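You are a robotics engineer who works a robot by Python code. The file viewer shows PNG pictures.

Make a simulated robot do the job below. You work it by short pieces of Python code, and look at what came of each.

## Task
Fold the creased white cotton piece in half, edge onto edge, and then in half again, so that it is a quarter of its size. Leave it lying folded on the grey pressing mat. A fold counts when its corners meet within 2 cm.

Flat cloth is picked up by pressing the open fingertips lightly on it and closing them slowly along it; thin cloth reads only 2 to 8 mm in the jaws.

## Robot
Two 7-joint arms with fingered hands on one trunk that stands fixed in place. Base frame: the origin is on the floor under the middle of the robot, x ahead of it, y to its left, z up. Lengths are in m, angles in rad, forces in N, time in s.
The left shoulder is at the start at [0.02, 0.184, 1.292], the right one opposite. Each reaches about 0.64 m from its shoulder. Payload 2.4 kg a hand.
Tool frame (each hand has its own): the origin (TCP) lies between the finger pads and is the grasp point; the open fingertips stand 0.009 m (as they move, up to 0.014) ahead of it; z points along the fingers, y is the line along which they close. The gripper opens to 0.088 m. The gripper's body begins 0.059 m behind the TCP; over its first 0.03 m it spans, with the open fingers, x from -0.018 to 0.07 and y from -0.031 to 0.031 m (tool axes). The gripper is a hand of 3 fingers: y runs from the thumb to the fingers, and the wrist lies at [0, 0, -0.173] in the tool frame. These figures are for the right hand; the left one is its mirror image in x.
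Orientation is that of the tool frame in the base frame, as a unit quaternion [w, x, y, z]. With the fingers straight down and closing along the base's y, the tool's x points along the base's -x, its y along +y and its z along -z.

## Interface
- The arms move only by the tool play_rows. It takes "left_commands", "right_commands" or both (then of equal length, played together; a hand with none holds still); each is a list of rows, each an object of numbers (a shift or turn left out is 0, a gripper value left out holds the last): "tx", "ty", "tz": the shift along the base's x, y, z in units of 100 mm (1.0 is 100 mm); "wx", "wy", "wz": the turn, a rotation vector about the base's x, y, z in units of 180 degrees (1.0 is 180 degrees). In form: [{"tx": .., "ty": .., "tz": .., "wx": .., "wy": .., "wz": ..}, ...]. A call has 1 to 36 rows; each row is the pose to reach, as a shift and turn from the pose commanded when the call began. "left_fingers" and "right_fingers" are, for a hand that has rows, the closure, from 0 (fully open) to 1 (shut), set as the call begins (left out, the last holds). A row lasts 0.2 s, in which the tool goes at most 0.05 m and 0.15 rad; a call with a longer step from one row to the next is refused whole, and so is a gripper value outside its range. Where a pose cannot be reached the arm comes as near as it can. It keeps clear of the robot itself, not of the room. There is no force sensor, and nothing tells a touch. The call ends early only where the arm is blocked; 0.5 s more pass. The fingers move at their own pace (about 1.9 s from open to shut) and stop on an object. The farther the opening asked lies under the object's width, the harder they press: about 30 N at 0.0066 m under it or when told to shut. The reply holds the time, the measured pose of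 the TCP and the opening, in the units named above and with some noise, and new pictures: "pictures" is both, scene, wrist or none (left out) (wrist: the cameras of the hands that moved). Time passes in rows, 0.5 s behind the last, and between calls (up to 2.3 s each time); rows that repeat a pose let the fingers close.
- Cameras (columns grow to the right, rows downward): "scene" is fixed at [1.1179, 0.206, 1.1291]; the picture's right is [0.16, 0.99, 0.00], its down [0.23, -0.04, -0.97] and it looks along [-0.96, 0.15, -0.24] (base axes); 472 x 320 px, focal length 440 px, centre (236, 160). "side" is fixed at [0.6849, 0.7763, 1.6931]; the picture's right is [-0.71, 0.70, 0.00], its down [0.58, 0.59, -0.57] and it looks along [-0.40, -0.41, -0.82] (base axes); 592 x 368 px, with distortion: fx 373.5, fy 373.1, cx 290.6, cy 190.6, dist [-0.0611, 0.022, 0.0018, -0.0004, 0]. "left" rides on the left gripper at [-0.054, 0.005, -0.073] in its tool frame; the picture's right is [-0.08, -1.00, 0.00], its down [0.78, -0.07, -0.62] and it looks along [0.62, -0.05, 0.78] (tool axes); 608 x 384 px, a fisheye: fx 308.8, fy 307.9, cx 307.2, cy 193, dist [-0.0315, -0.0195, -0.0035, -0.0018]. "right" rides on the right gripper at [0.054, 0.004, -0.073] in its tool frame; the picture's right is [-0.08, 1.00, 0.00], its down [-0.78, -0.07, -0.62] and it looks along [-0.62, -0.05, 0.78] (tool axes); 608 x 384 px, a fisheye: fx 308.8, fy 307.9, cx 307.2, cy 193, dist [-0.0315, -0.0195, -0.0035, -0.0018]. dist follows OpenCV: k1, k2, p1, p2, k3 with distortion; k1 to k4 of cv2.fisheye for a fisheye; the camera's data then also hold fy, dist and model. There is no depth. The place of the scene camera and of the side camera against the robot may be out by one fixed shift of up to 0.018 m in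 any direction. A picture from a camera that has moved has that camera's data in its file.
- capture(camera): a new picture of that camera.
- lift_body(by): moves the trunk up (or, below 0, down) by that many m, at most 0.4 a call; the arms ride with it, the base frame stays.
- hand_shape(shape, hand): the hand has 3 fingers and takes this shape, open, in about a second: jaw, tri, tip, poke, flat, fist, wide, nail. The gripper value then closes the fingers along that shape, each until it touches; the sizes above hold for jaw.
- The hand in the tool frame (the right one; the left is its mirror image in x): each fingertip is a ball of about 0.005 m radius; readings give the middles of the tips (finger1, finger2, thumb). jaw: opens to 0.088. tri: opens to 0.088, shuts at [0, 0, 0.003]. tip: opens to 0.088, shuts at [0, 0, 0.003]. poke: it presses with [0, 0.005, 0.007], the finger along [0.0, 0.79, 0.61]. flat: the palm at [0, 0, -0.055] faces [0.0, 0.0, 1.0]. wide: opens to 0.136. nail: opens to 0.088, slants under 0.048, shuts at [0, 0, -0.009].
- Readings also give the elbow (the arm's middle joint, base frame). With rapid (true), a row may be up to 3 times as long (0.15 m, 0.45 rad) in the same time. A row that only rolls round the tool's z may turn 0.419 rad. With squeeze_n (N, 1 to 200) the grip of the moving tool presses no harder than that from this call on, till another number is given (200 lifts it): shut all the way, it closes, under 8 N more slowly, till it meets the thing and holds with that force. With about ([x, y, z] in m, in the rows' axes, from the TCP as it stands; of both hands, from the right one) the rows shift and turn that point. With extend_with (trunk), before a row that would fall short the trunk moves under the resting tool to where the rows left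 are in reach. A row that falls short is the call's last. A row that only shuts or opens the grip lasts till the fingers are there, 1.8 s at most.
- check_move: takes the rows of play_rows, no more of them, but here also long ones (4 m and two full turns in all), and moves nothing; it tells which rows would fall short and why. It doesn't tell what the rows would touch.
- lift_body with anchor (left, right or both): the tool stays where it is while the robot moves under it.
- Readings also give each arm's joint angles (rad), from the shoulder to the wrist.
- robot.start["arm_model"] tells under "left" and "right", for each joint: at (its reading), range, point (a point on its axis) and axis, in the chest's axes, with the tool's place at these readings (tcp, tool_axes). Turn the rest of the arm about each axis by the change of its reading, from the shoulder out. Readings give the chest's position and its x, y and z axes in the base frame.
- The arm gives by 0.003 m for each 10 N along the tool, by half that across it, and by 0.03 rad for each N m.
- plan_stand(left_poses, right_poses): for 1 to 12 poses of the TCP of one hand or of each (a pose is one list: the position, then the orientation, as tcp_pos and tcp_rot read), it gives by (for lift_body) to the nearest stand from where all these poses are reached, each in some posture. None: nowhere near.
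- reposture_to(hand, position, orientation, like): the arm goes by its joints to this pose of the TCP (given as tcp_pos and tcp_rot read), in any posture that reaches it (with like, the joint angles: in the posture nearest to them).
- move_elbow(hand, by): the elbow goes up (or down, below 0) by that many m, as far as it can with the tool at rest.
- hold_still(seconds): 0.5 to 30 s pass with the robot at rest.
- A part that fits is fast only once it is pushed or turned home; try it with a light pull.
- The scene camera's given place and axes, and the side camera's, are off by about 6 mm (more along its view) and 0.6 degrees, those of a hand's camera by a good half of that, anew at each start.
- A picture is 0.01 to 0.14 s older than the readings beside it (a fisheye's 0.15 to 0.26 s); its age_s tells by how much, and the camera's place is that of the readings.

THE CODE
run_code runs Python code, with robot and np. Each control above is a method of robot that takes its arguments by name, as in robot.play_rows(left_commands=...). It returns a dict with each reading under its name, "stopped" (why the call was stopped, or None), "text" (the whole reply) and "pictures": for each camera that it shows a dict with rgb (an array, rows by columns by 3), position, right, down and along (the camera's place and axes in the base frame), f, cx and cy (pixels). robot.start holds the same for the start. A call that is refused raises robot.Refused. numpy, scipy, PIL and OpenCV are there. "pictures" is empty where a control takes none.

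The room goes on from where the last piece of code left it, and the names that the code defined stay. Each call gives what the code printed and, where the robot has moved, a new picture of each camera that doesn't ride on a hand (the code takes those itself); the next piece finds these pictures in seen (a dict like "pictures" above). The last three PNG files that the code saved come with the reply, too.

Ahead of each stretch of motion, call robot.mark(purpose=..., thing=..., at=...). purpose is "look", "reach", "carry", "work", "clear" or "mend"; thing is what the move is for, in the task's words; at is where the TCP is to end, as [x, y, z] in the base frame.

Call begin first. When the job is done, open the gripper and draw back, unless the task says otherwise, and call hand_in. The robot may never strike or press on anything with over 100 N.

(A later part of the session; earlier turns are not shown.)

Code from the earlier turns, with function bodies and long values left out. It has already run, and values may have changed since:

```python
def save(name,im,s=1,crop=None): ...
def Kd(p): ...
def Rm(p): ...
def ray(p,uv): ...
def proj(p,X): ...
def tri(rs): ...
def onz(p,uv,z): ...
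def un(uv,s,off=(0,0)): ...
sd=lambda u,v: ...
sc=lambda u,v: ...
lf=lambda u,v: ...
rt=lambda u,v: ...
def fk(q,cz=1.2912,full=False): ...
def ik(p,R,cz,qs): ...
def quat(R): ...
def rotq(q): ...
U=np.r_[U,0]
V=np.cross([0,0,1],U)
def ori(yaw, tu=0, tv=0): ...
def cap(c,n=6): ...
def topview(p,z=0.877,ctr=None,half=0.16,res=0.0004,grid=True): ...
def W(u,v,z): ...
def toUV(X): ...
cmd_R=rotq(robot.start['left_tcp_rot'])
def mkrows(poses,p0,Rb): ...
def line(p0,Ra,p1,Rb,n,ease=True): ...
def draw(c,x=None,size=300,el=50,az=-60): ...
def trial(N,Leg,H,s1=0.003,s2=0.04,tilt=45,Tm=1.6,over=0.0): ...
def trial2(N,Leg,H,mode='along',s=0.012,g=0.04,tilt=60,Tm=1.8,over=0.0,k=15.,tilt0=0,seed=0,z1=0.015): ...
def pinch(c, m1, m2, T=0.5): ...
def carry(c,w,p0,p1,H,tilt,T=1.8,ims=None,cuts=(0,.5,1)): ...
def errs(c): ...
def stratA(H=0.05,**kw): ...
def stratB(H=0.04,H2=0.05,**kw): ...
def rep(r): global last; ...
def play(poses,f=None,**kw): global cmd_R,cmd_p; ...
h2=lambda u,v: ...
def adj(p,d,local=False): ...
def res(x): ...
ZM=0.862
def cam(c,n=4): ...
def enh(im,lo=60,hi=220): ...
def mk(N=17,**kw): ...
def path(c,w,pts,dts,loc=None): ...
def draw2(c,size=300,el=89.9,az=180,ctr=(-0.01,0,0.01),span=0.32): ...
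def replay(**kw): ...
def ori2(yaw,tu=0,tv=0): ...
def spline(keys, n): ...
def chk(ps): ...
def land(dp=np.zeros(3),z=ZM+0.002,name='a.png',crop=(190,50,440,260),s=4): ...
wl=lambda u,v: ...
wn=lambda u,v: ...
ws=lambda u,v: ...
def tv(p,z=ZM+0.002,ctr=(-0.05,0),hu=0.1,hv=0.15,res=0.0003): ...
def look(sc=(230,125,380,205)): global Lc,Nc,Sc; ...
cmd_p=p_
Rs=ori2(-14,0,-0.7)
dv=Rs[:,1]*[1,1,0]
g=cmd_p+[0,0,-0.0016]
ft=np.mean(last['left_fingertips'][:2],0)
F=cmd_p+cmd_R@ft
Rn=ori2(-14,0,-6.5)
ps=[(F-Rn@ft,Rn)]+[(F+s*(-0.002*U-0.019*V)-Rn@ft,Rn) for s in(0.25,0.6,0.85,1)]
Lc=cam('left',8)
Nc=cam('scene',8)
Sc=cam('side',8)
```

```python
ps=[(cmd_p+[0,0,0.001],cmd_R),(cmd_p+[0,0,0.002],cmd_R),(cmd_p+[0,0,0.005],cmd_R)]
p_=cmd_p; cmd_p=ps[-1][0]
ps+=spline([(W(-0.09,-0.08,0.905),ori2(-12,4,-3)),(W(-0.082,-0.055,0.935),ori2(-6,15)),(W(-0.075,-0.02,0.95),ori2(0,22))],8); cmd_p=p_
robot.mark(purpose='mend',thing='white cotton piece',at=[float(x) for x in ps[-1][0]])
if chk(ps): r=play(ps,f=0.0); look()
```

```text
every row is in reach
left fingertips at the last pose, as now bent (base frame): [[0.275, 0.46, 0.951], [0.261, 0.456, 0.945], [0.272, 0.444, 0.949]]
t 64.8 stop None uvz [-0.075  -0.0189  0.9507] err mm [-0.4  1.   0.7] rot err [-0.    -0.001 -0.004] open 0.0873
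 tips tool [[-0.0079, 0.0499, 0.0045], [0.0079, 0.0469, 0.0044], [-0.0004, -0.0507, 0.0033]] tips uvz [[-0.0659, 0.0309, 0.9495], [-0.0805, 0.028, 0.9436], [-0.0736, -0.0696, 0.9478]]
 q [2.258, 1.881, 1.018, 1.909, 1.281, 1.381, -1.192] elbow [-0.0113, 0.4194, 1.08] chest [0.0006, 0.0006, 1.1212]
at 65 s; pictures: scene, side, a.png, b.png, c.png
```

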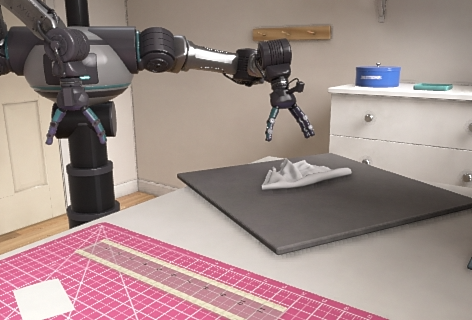

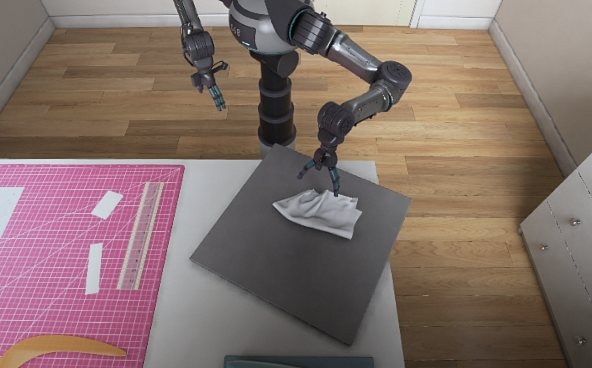

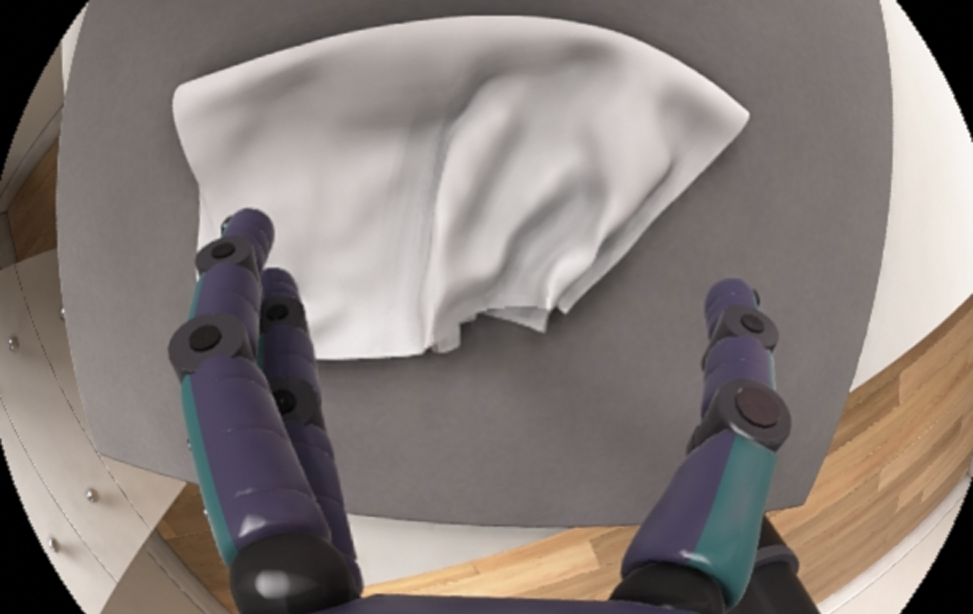

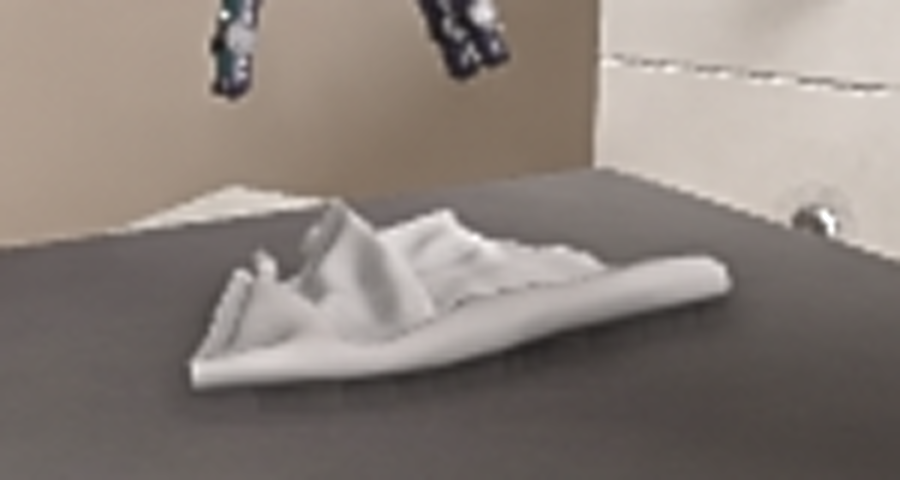

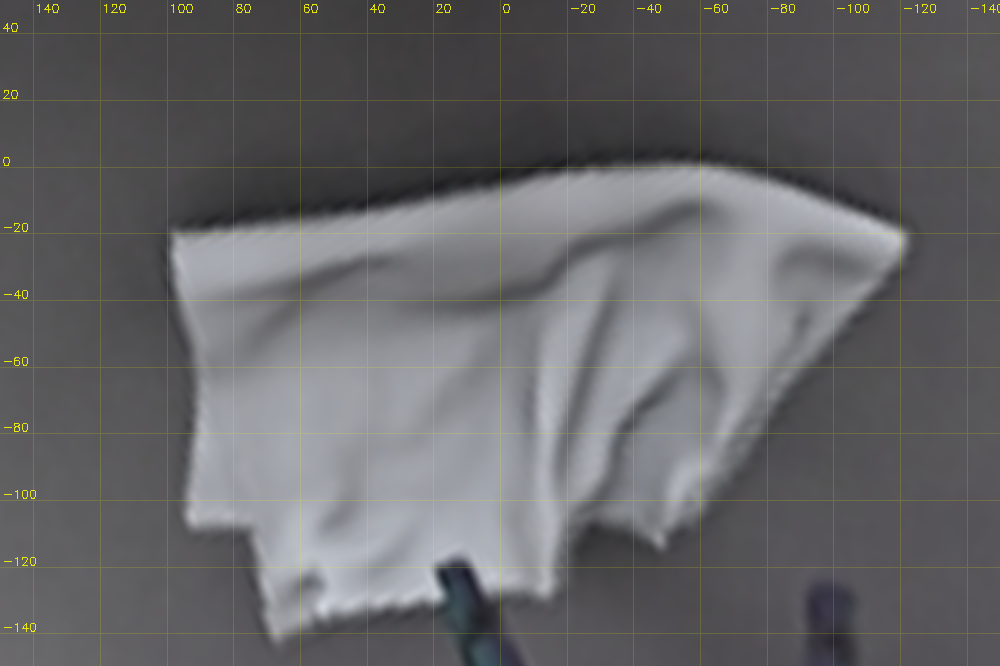

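```python
Lc=cam('left',8);Nc=cam('scene',8);Sc=cam('side',8)
save('a.png',enh(Lc['rgb'],60,230),5,(240,20,480,240)); save('b.png',enh(Nc['rgb'],40,220),12,(252,150,358,195)); save('c.png',enh(Sc['rgb'],40,200),11,(265,175,370,245))
```

```text
at 65 s; pictures: a.png, b.png, c.png
```

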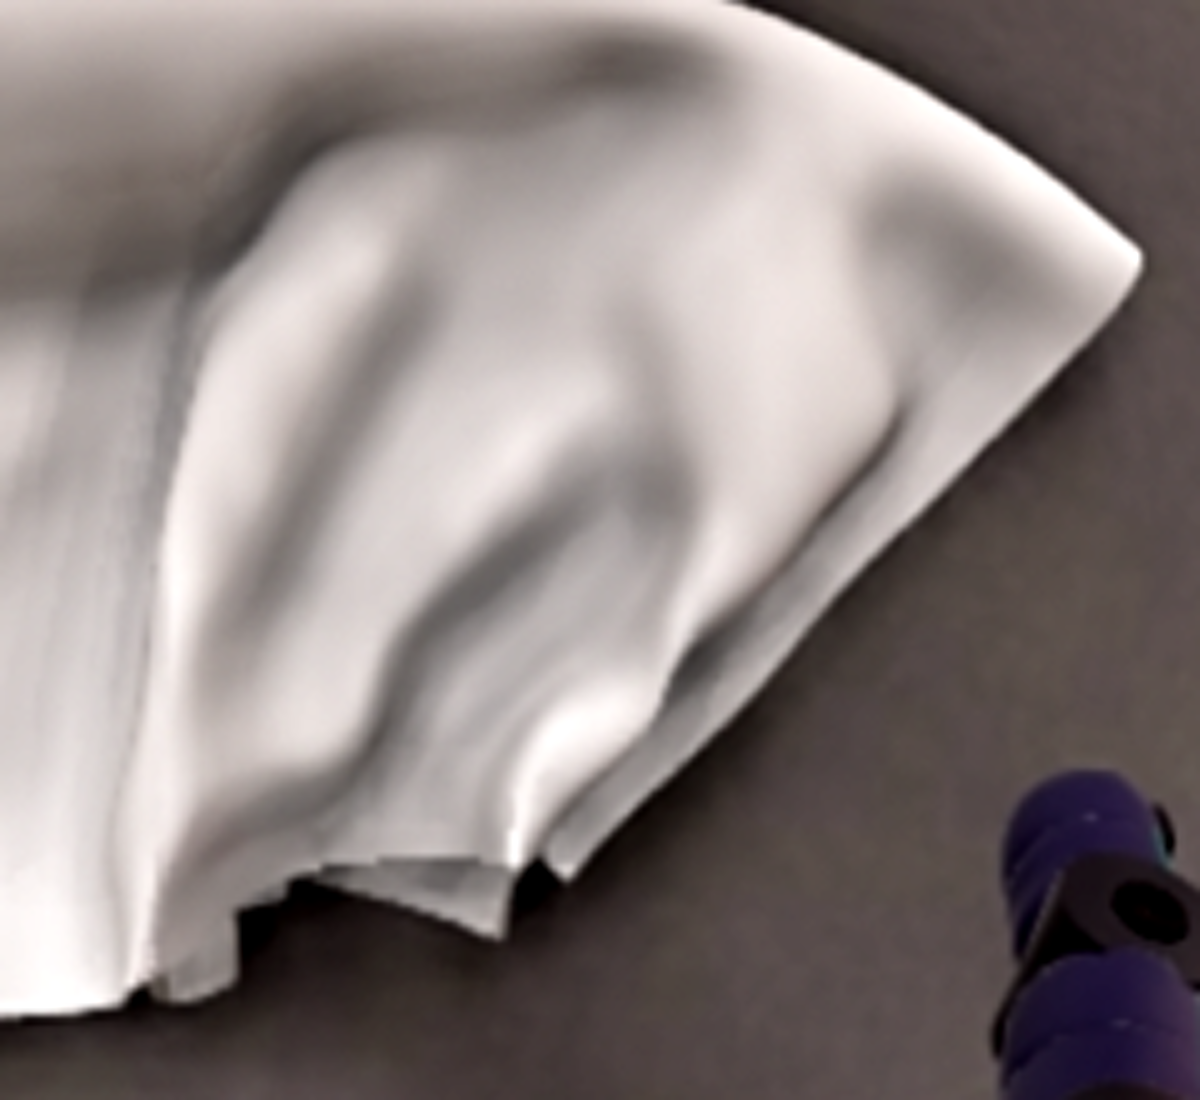

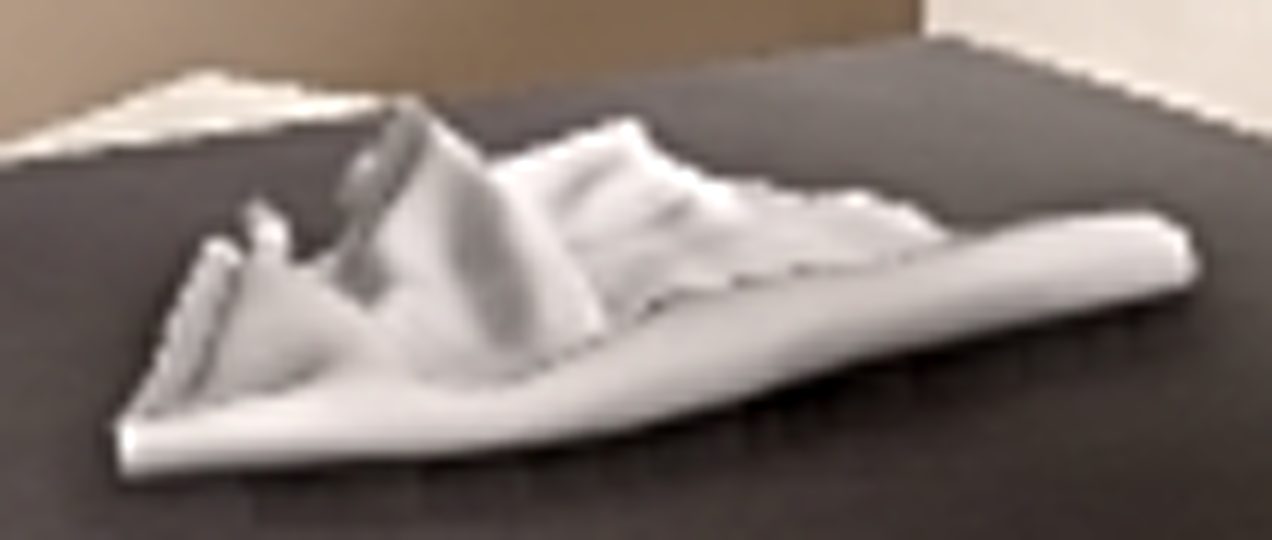

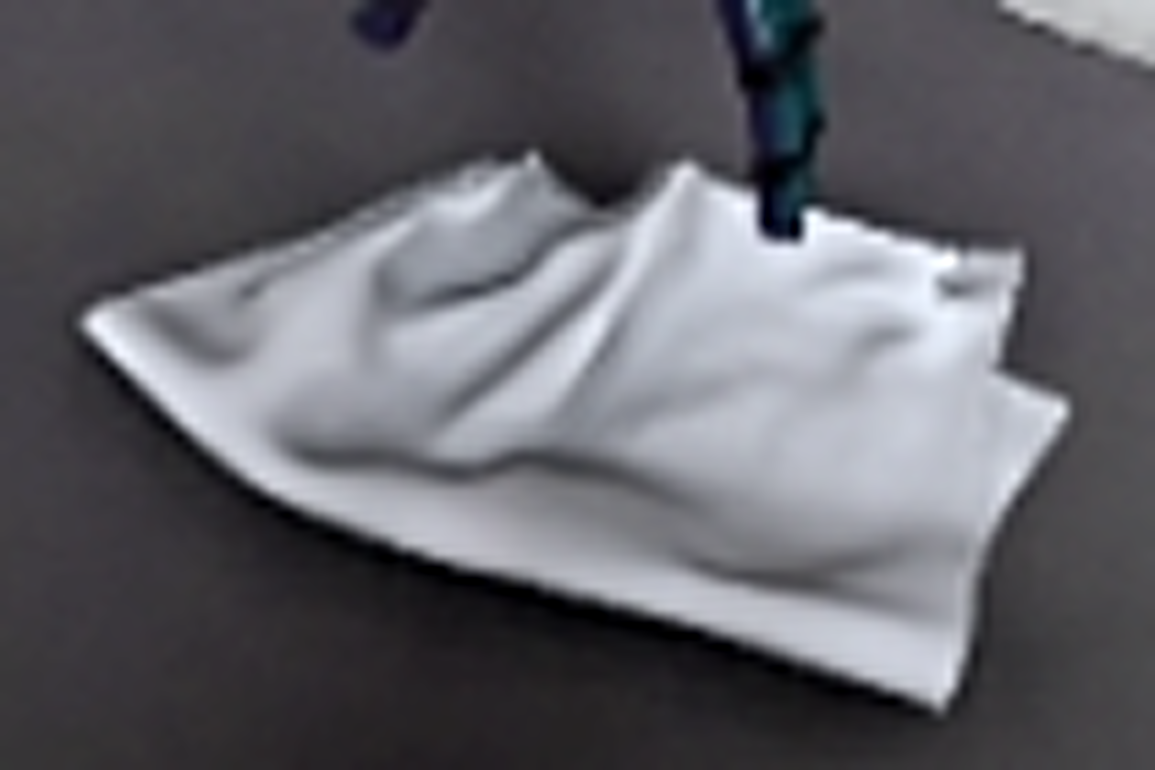

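```python
Rc=cam('right',10); print(proj(Rc,[W(-0.1,-0.05,0.87),W(-0.02,-0.115,0.87)]))
save('a.png',Rc['rgb'],1.5)
wl=lambda u,v:un((u,v),5,(240,20)); wn=lambda u,v:un((u,v),12,(252,150)); ws=lambda u,v:un((u,v),11,(265,175))
for n,o in {'c1':[(Lc,wl(568,882)),(Nc,wn(215,240)),(Sc,ws(485,163))],'pleat':[(Lc,wl(517,865)),(Nc,wn(258,200))],'c2':[(Lc,wl(502,940)),(Sc,ws(533,152))],'c2b':[(Lc,wl(502,940)),(Nc,wn(258,200)),(Sc,ws(533,152))],
 'ridge':[(Lc,wl(135,990)),(Nc,wn(405,95)),(Sc,ws(688,162))],'FR':[(Lc,wl(1142,258)),(Nc,wn(122,440)),(Sc,ws(82,322))]}.items():
    X,e=tri([ray(p,uv) for p,uv in o]); print(n,toUV(X),e)
```

```text
[[637.4206 106.878 ]
 [617.3841 173.3471]]
c1 [-0.0993 -0.0518  0.8758] [0.0026, 0.0003, 0.0028]
pleat [-0.0976 -0.0428  0.8822] [0.0008, 0.0008]
c2 [-0.1081 -0.0446  0.874 ] [0.0016, 0.0016]
c2b [-0.1037 -0.0421  0.8815] [0.0021, 0.0019, 0.0022]
ridge [-0.1088 -0.0054  0.8948] [0.0024, 0.0007, 0.0019]
FR [-0.0169 -0.1176  0.8715] [0.0019, 0.0009, 0.0017]
at 65 s; pictures: a.png
```

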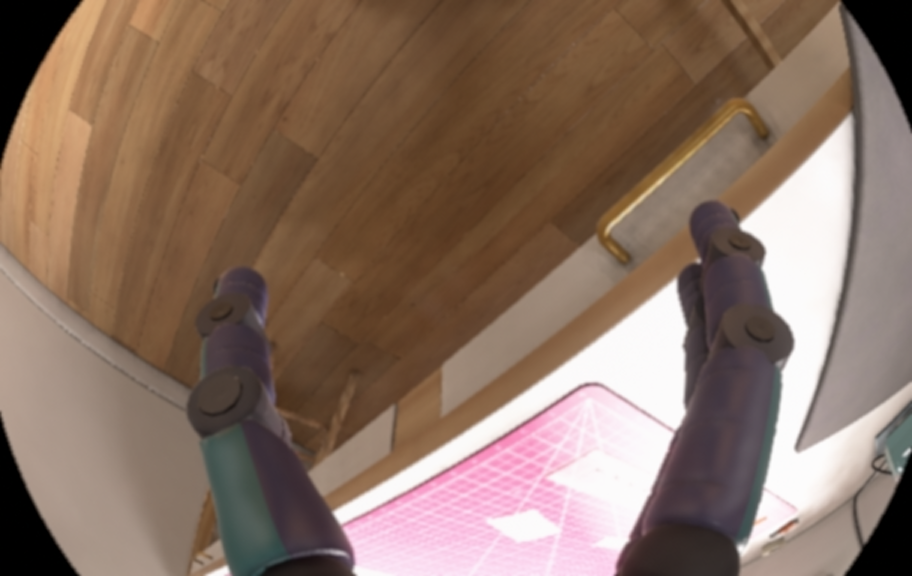

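```python
ps=spline([(W(-0.12,-0.07,0.935),ori2(10,32)),(W(-0.14,-0.10,0.90),ori2(25,45))],9)
robot.mark(purpose='look',thing='white cotton piece',at=[float(x) for x in ps[-1][0]])
if chk(ps):
    r=play(ps,f=1.0,squeeze_n=3); look()
```

```text
left hand would fall short: row 6, 7, 8, 9 (row 6: joint 4 at its end (1 is at the shoulder); short by 0.005 m and 0.035 rad; the last pose is in reach with the trunk moved by 0.05 m; with extend_with the robot looks for a place from which the rows are in reach)
left fingertips at the last pose, as now bent (base frame): [[0.205, 0.394, 0.903], [0.199, 0.385, 0.892], [0.268, 0.317, 0.898]]
at 65 s; pictures: scene, side
```

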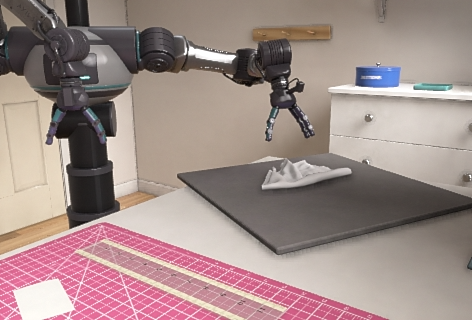

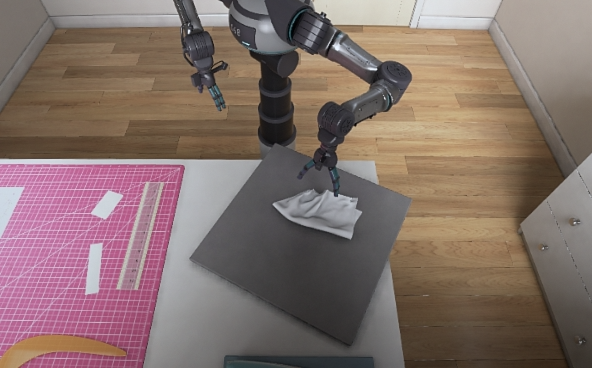

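```python
ps=spline([(W(-0.10,-0.07,0.935),ori2(-40,6)),(W(-0.112,-0.09,0.892),ori2(-78,-12))],14)
if chk(ps):
    robot.mark(purpose='mend',thing='white cotton piece',at=[float(x) for x in ps[-1][0]])
    r=play(ps); look()
```

```text
every row is in reach
left fingertips at the last pose, as now bent (base frame): [[0.303, 0.389, 0.887], [0.293, 0.401, 0.89], [0.213, 0.346, 0.889]]
t 68.1 stop None uvz [-0.1119 -0.09    0.8909] err mm [ 0.1  0.1 -1.1] rot err [ 0.    -0.001 -0.002] open 0.0874
 tips tool [[-0.0079, 0.0499, 0.0045], [0.0084, 0.0502, 0.0042], [-0.0002, -0.0506, 0.0017]] tips uvz [[-0.0617, -0.0864, 0.8849], [-0.0646, -0.0708, 0.8886], [-0.1614, -0.1002, 0.8891]]
 q [2.056, 1.408, 0.775, 1.941, 1.419, 1.429, -2.089] elbow [0.08, 0.4163, 1.1328] chest [0.0007, 0.0006, 1.1212]
at 68 s; pictures: scene, side, a.png, b.png, c.png
```

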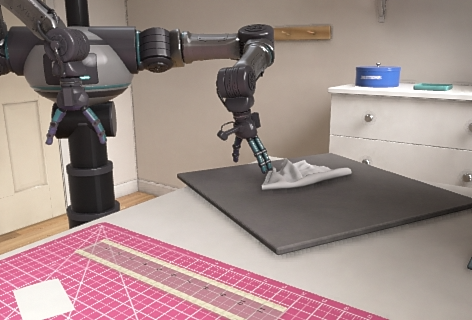

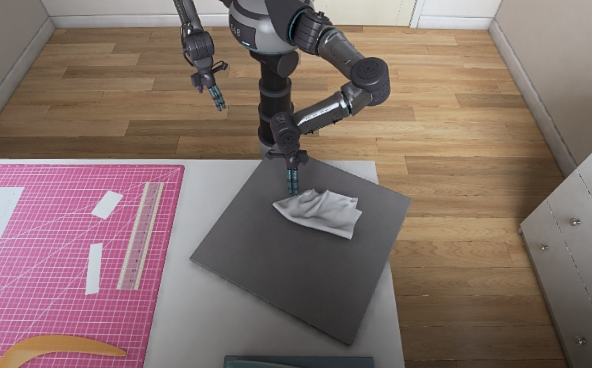

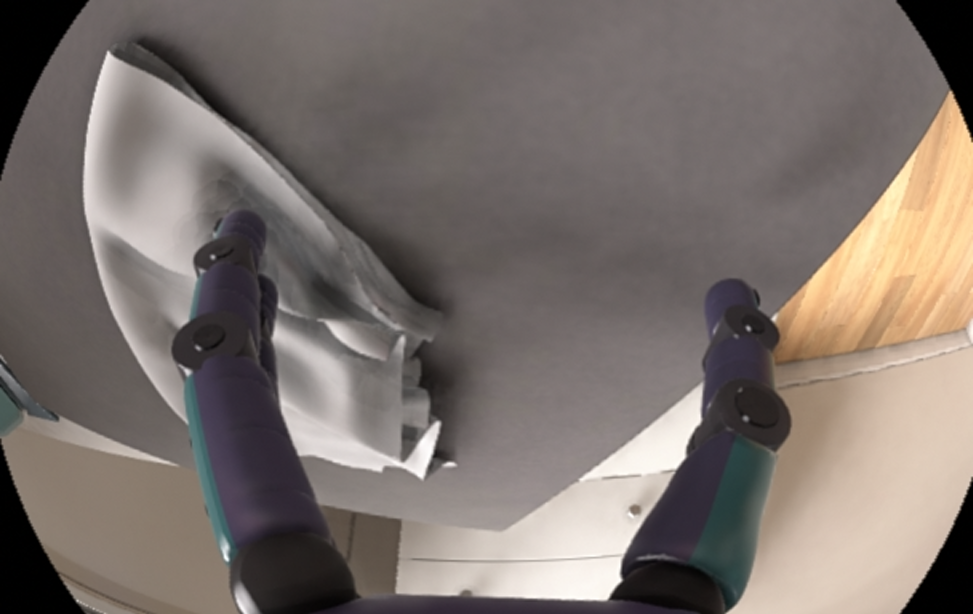

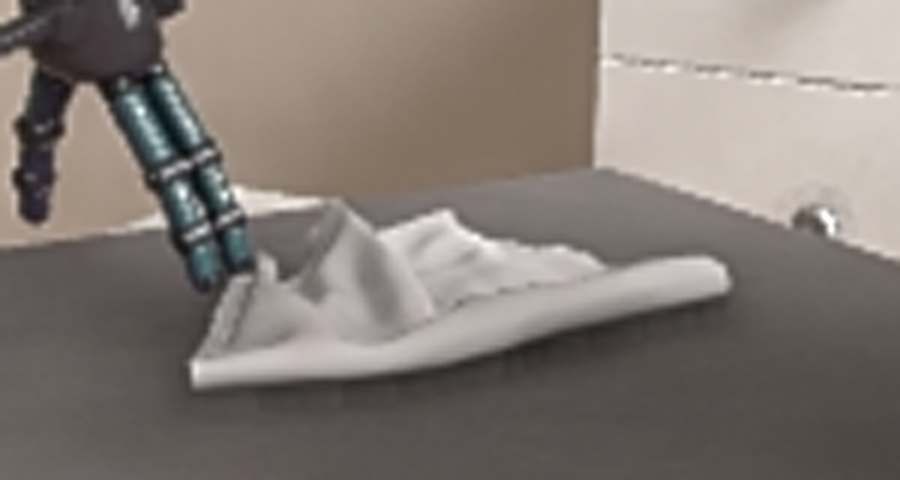

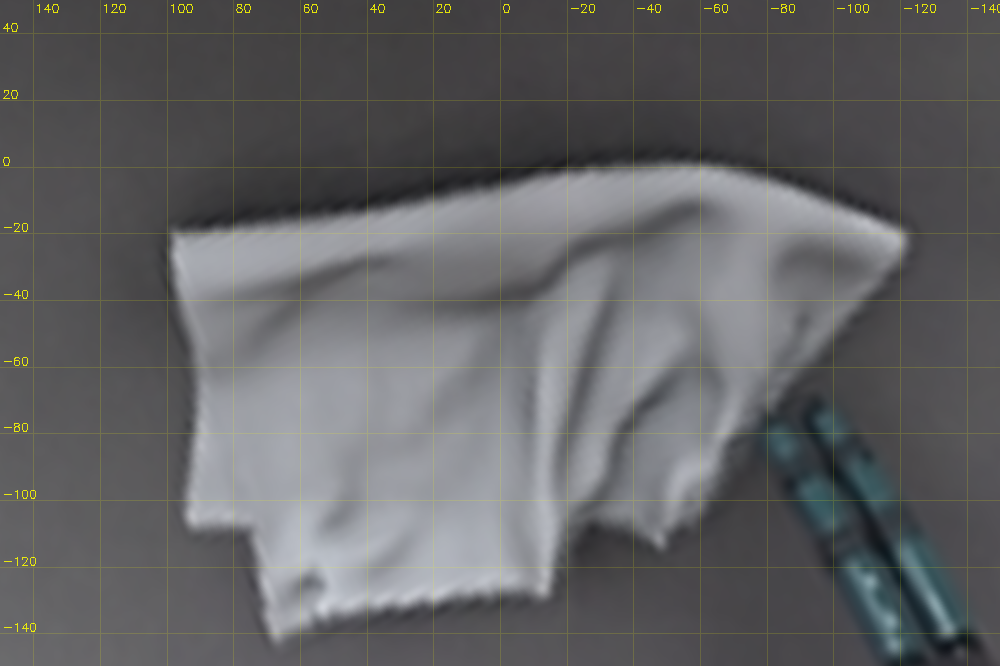

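```python
Lp=Lc=cam('left',12)
im=enh(Lc['rgb'],50,220)[100:310,150:310][::-1,::-1]
save('a.png',im,6)
for n,X in {'c1':W(-0.0993,-0.0518,0.8758),'pleat':W(-0.0976,-0.0428,0.8822),'c2':W(-0.1081,-0.0446,0.874),'ridge':W(-0.1088,-0.0054,0.8948)}.items():
    q=proj(Lc,X)[0]; print(n,q,(np.array([309.5,309.5])-q)*6)
```

```text
c1 [249.1902 205.1024] [361.8588 626.3854]
pleat [240.4173 228.231 ] [414.4961 487.6142]
c2 [266.8073 215.1096] [256.1563 566.3423]
ridge [250.7175 289.3386] [352.6949 120.9685]
at 68 s; pictures: a.png
```

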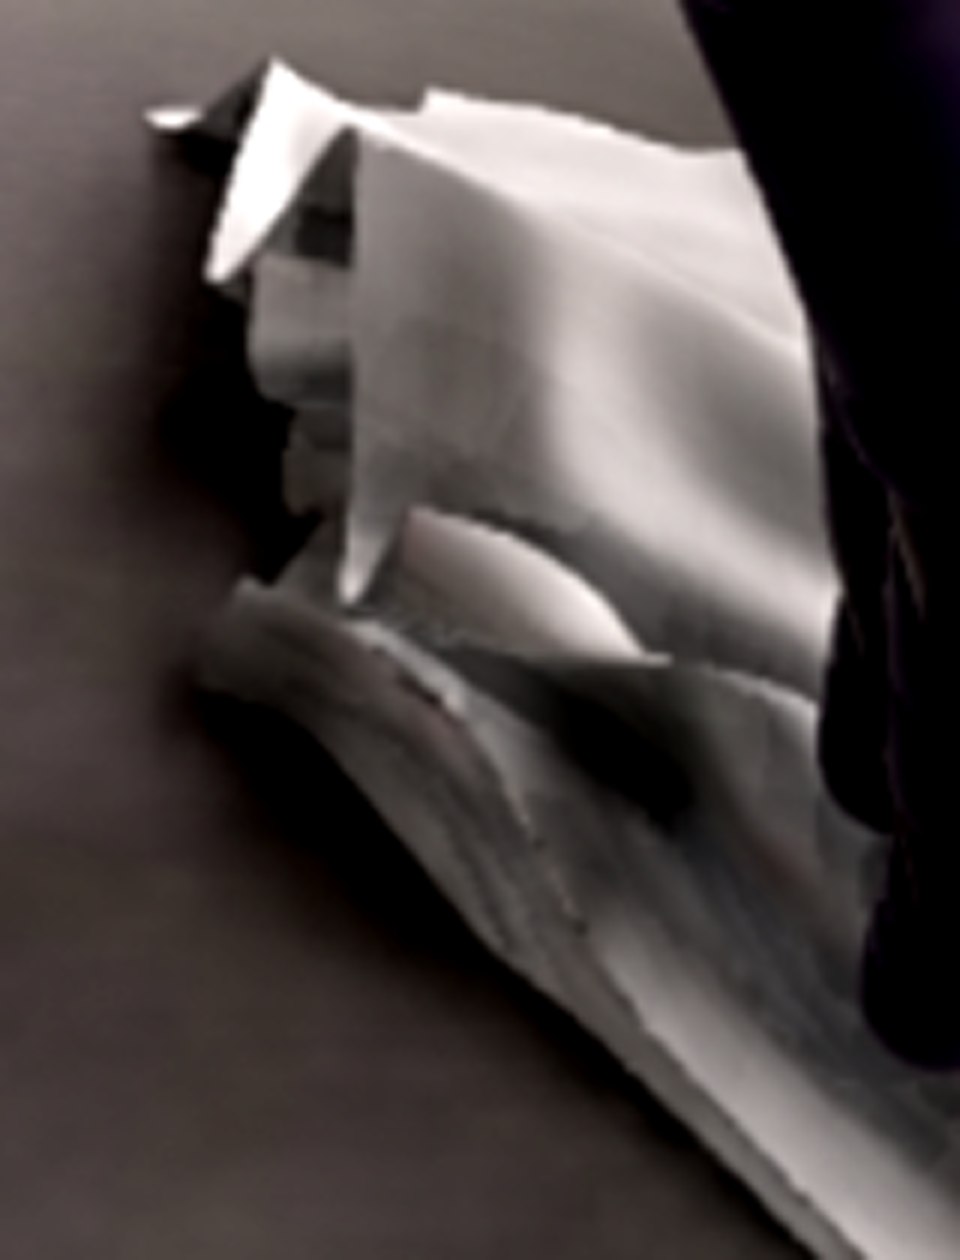

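```python
fl=lambda u,v:np.array([309.5,309.5])-(np.array([u,v])+0.5)/6+0.0
for uv in [(195,665),(240,700),(300,720),(400,840),(490,945),(640,1085),(780,1240)]: print('foot',uv,toUV(onz(Lc,fl(*uv),ZM+0.001)))
for uv in [(245,580),(355,622),(440,690),(520,800),(590,940),(650,1030),(850,1215)]: print('top',uv,toUV(onz(Lc,fl(*uv),ZM+0.008)),toUV(onz(Lc,fl(*uv),ZM+0.014)))
print(toUV(Lc['position']))
```

```text
foot (195, 665) [-0.112  -0.0437  0.863 ]
foot (240, 700) [-0.1078 -0.0469  0.863 ]
foot (300, 720) [-0.1029 -0.0477  0.863 ]
foot (400, 840) [-0.0936 -0.0586  0.863 ]
foot (490, 945) [-0.0861 -0.067   0.863 ]
foot (640, 1085) [-0.0748 -0.0766  0.863 ]
foot (780, 1240) [-0.0648 -0.0869  0.863 ]
top (245, 580) [-0.1092 -0.0411  0.87  ] [-0.1081 -0.0494  0.876 ]
top (355, 622) [-0.1002 -0.0436  0.87  ] [-0.0998 -0.0518  0.876 ]
top (440, 690) [-0.093  -0.0497  0.87  ] [-0.0931 -0.0574  0.876 ]
top (520, 800) [-0.0861 -0.0598  0.87  ] [-0.0867 -0.0668  0.876 ]
top (590, 940) [-0.0804 -0.0717  0.87  ] [-0.0813 -0.0778  0.876 ]
top (650, 1030) [-0.076  -0.0783  0.87  ] [-0.0773 -0.0839  0.876 ]
top (850, 1215) [-0.0627 -0.0896  0.87  ] [-0.065  -0.0944  0.876 ]
[-0.0939 -0.1557  0.9523]
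at 68 s; pictures: none, as the robot has not moved
```

```python
TH=np.array([-0.0002,-0.0506,0.002])
def at(tip,u,v,z,R): return (W(u,v,z)-R@tip,R)
Rt=ori2(-80,-8,14)
ps=spline([at(TH,-0.14,-0.085,0.892,ori2(-79,-10,7)),at(TH,-0.112,-0.06,0.888,Rt),at(TH,-0.108,-0.052,0.881,Rt)],7)
ps2=[at(TH,-0.107,-0.0485,0.878,Rt),at(TH,-0.1055,-0.044,0.875,Rt),at(TH,-0.104,-0.0395,0.871,Rt),at(TH,-0.103,-0.037,0.867,Rt),at(TH,-0.103,-0.0365,0.865,Rt)]
if chk(ps+ps2):
    robot.mark(purpose='mend',thing='white cotton piece',at=[float(x) for x in ps2[-1][0]])
    r=play(ps); look(); save('a.png',enh(Lc['rgb'],30,220)[60:330,300:608][::-1,::-1],3.5)
```

```text
every row is in reach
left fingertips at the last pose, as now bent (base frame): [[0.339, 0.463, 0.887], [0.331, 0.477, 0.889], [0.249, 0.424, 0.866]]
t 69.9 stop None uvz [-0.0591 -0.0426  0.8955] err mm [0.6 1.3 0.3] rot err [0.004 0.001 0.001] open 0.0874
 tips tool [[-0.0079, 0.0499, 0.0045], [0.0084, 0.0502, 0.0042], [-0.0002, -0.0506, 0.0017]] tips uvz [[-0.0089, -0.0411, 0.9022], [-0.012, -0.0253, 0.9048], [-0.1071, -0.051, 0.8816]]
 q [2.094, 1.525, 0.78, 1.806, 1.243, 1.239, -2.279] elbow [0.0556, 0.4209, 1.1201] chest [0.0006, 0.0006, 1.1212]
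at 70 s; pictures: scene, side, b.png, c.png, a.png
```

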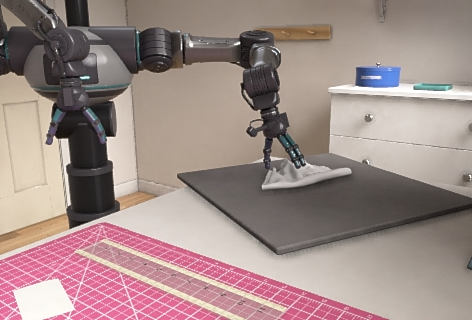

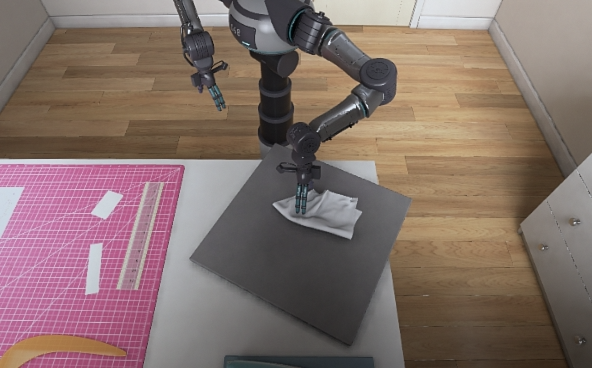

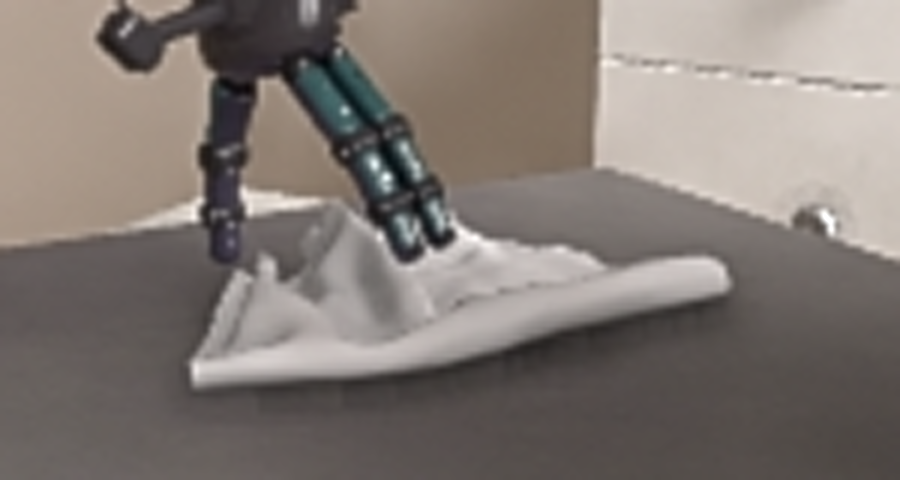

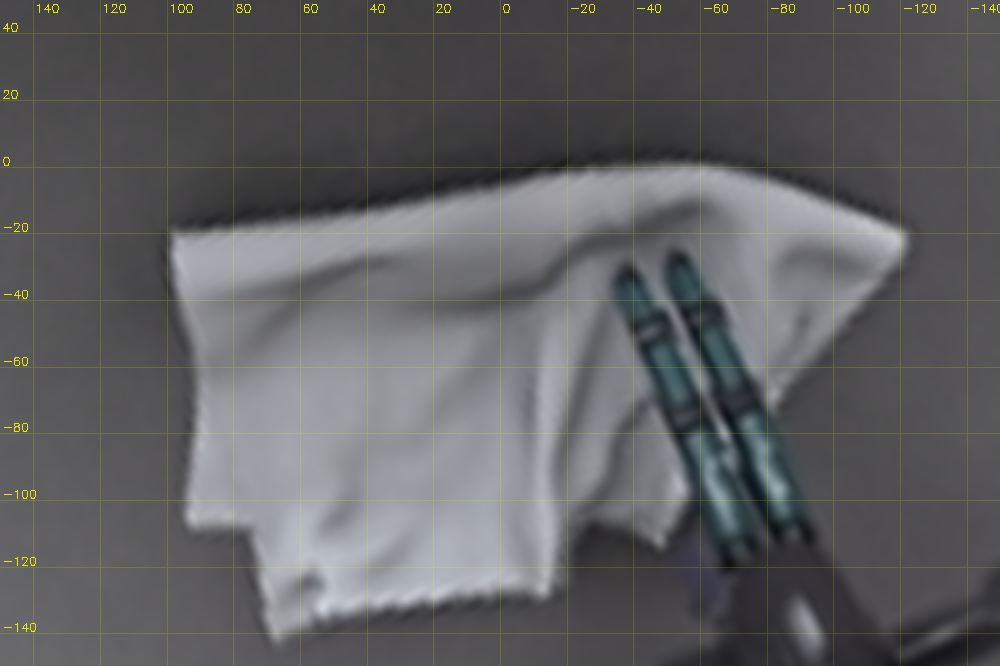

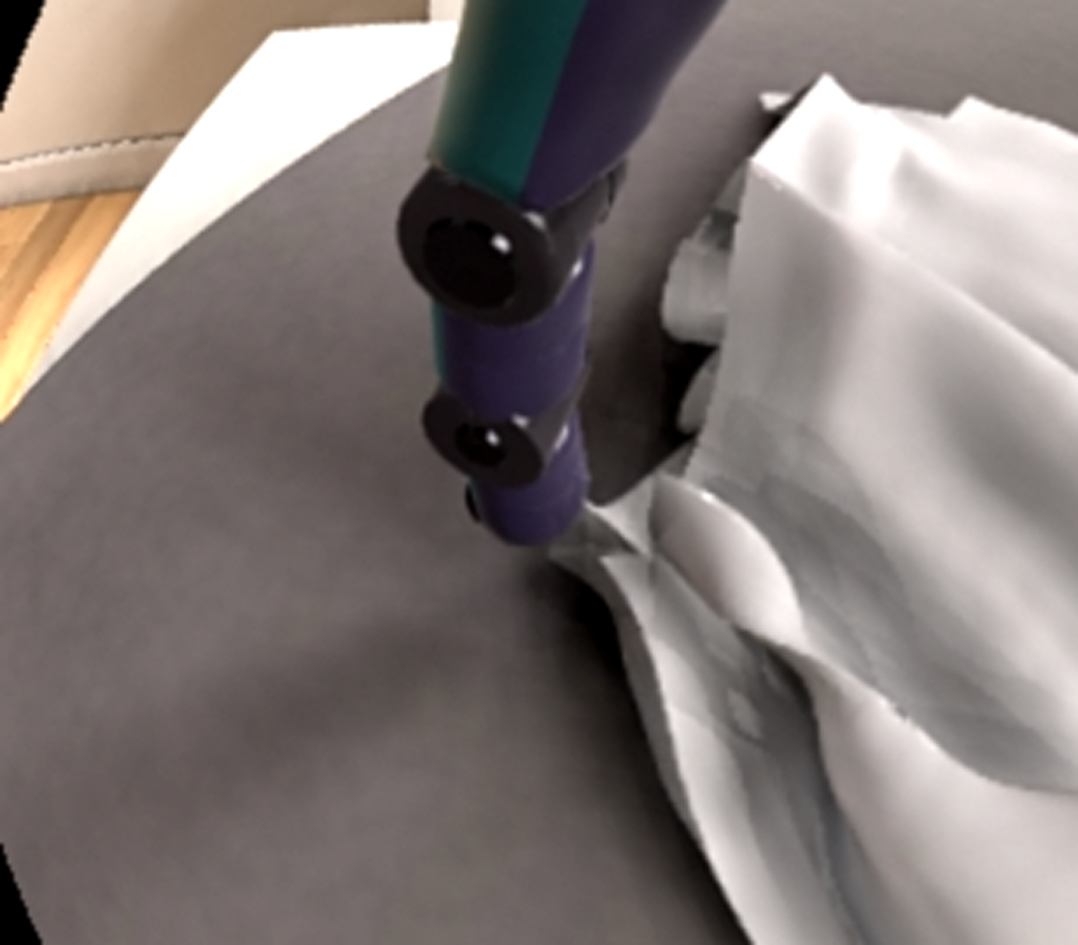

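```python
f2=lambda u,v:np.array([607.5,329.5])-(np.array([u,v])+0.5)/3.5
for n,a,b in [('A',(195,665),(548,552)),('apex',(245,580),(587,503)),('D',(355,622),(603,556)),('pleat',(410,510),(660,475))]:
    X,e=tri([ray(Lp,fl(*a)),ray(Lc,f2(*b))]); print(n,toUV(X),e)
```

```text
A [-0.1113 -0.0485  0.8669] [0.0001, 0.0001]
apex [-0.1089 -0.0436  0.8718] [0.0001, 0.0001]
D [-0.1    -0.0535  0.8777] [0.0005, 0.0005]
pleat [-0.098  -0.0455  0.8825] [0.0007, 0.0007]
at 70 s; pictures: none, as the robot has not moved
```

```python
ps2=[at(TH,-0.1075,-0.049,0.878,Rt),at(TH,-0.106,-0.0455,0.874,Rt),at(TH,-0.1045,-0.042,0.869,Rt),at(TH,-0.1035,-0.0405,0.865,Rt)]
r=play(ps2); look(); save('a.png',enh(Lc['rgb'],30,220)[60:330,300:608][::-1,::-1],3.5)
```

```text
t 71.1 stop None uvz [-0.0544 -0.0332  0.8811] err mm [ 1.5 -0.7  1.9] rot err [-0.003  0.006 -0.001] open 0.0874
 tips tool [[-0.0079, 0.0499, 0.0045], [0.0084, 0.0502, 0.0042], [-0.0003, -0.0517, 0.0016]] tips uvz [[-0.0041, -0.0317, 0.8875], [-0.0072, -0.0159, 0.89], [-0.1035, -0.0419, 0.8673]]
 q [2.059, 1.499, 0.75, 1.731, 1.265, 1.161, -2.314] elbow [0.0622, 0.4207, 1.1204] chest [0.0006, 0.0002, 1.1213]
at 71 s; pictures: scene, side, b.png, c.png, a.png
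```

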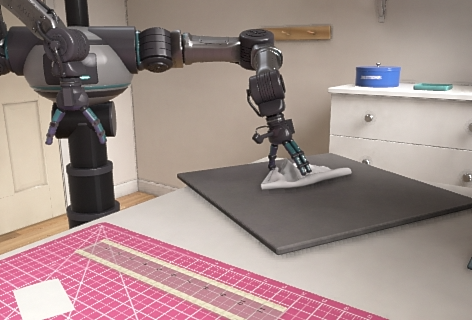

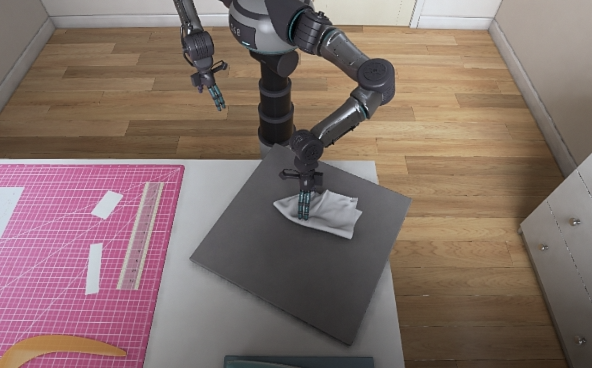

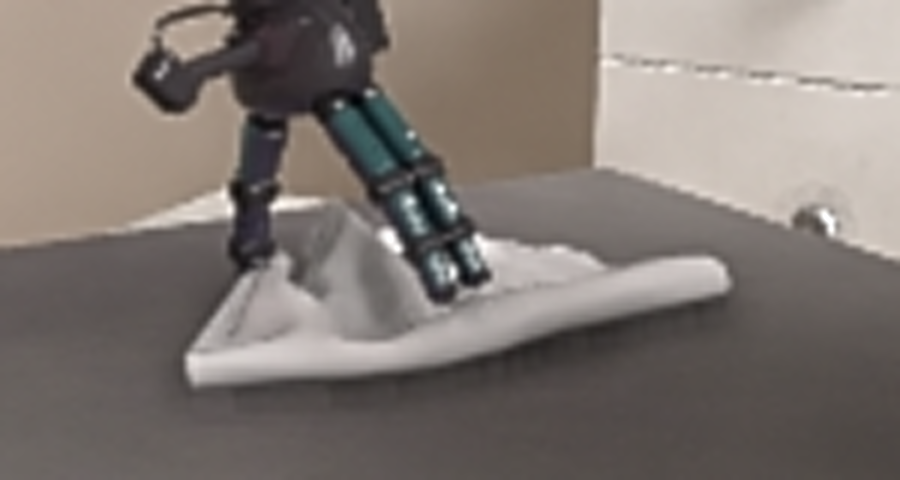

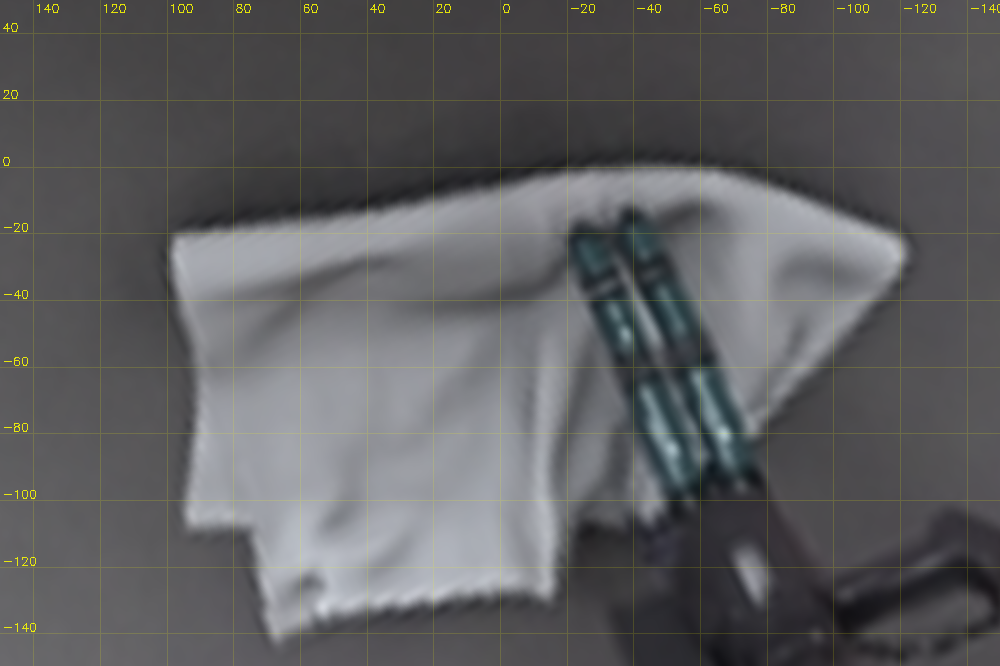

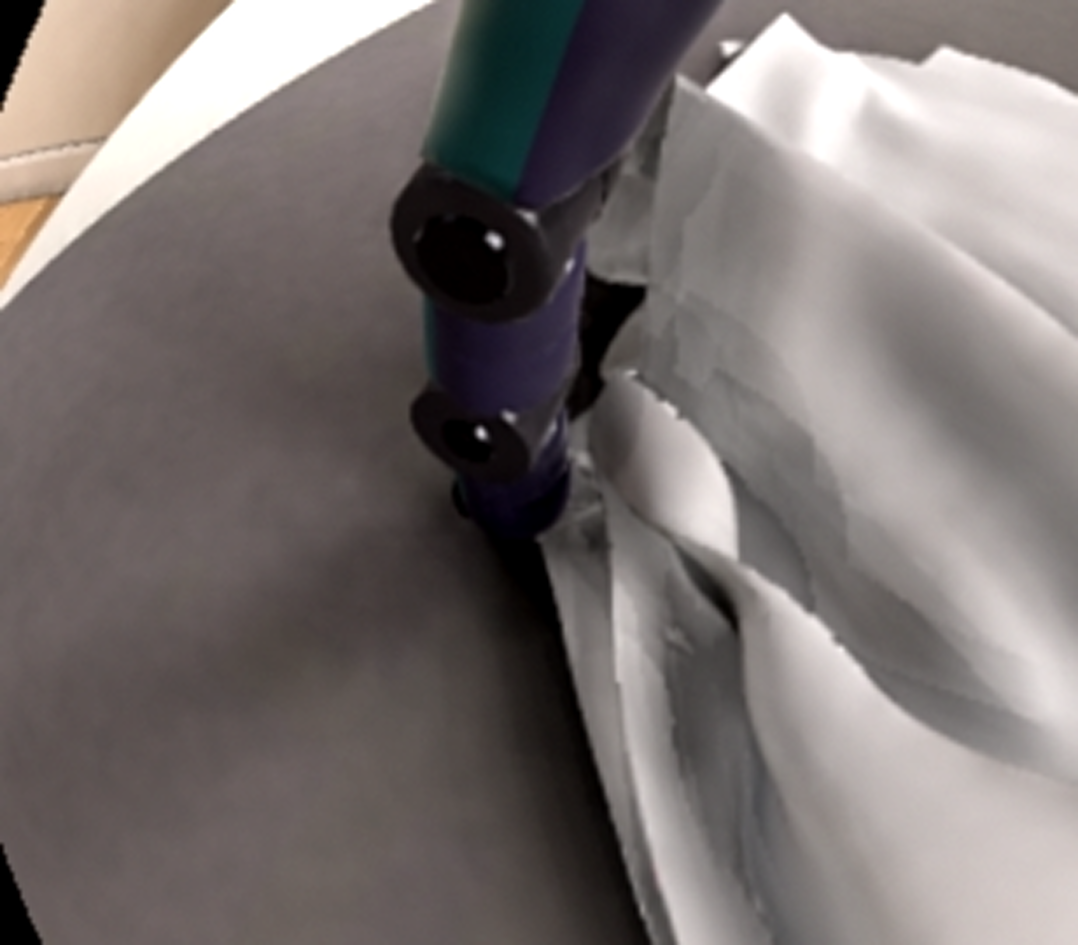

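```python
ps=[at(TH,-0.1035+0.002*s,-0.0405-0.025*s,0.865,Rt) for s in (0.15,0.4,0.7,1)]
r=play(ps); look(); save('a.png',enh(Lc['rgb'],30,220)[60:330,300:608][::-1,::-1],3.5)
```

```text
t 72.2 stop None uvz [-0.0536 -0.0563  0.8811] err mm [-0.3  0.8  1.9] rot err [ 0.001  0.009 -0.005] open 0.0878
 tips tool [[-0.0079, 0.0499, 0.0045], [0.0084, 0.0502, 0.0042], [-0.0008, -0.0488, 0.0027]] tips uvz [[-0.0033, -0.055, 0.8874], [-0.0063, -0.0392, 0.89], [-0.0997, -0.0645, 0.8669]]
 q [2.042, 1.429, 0.74, 1.773, 1.267, 1.161, -2.215] elbow [0.0712, 0.4202, 1.1291] chest [0.0002, 0.0005, 1.1213]
at 72 s; pictures: scene, side, b.png, c.png, a.png
```

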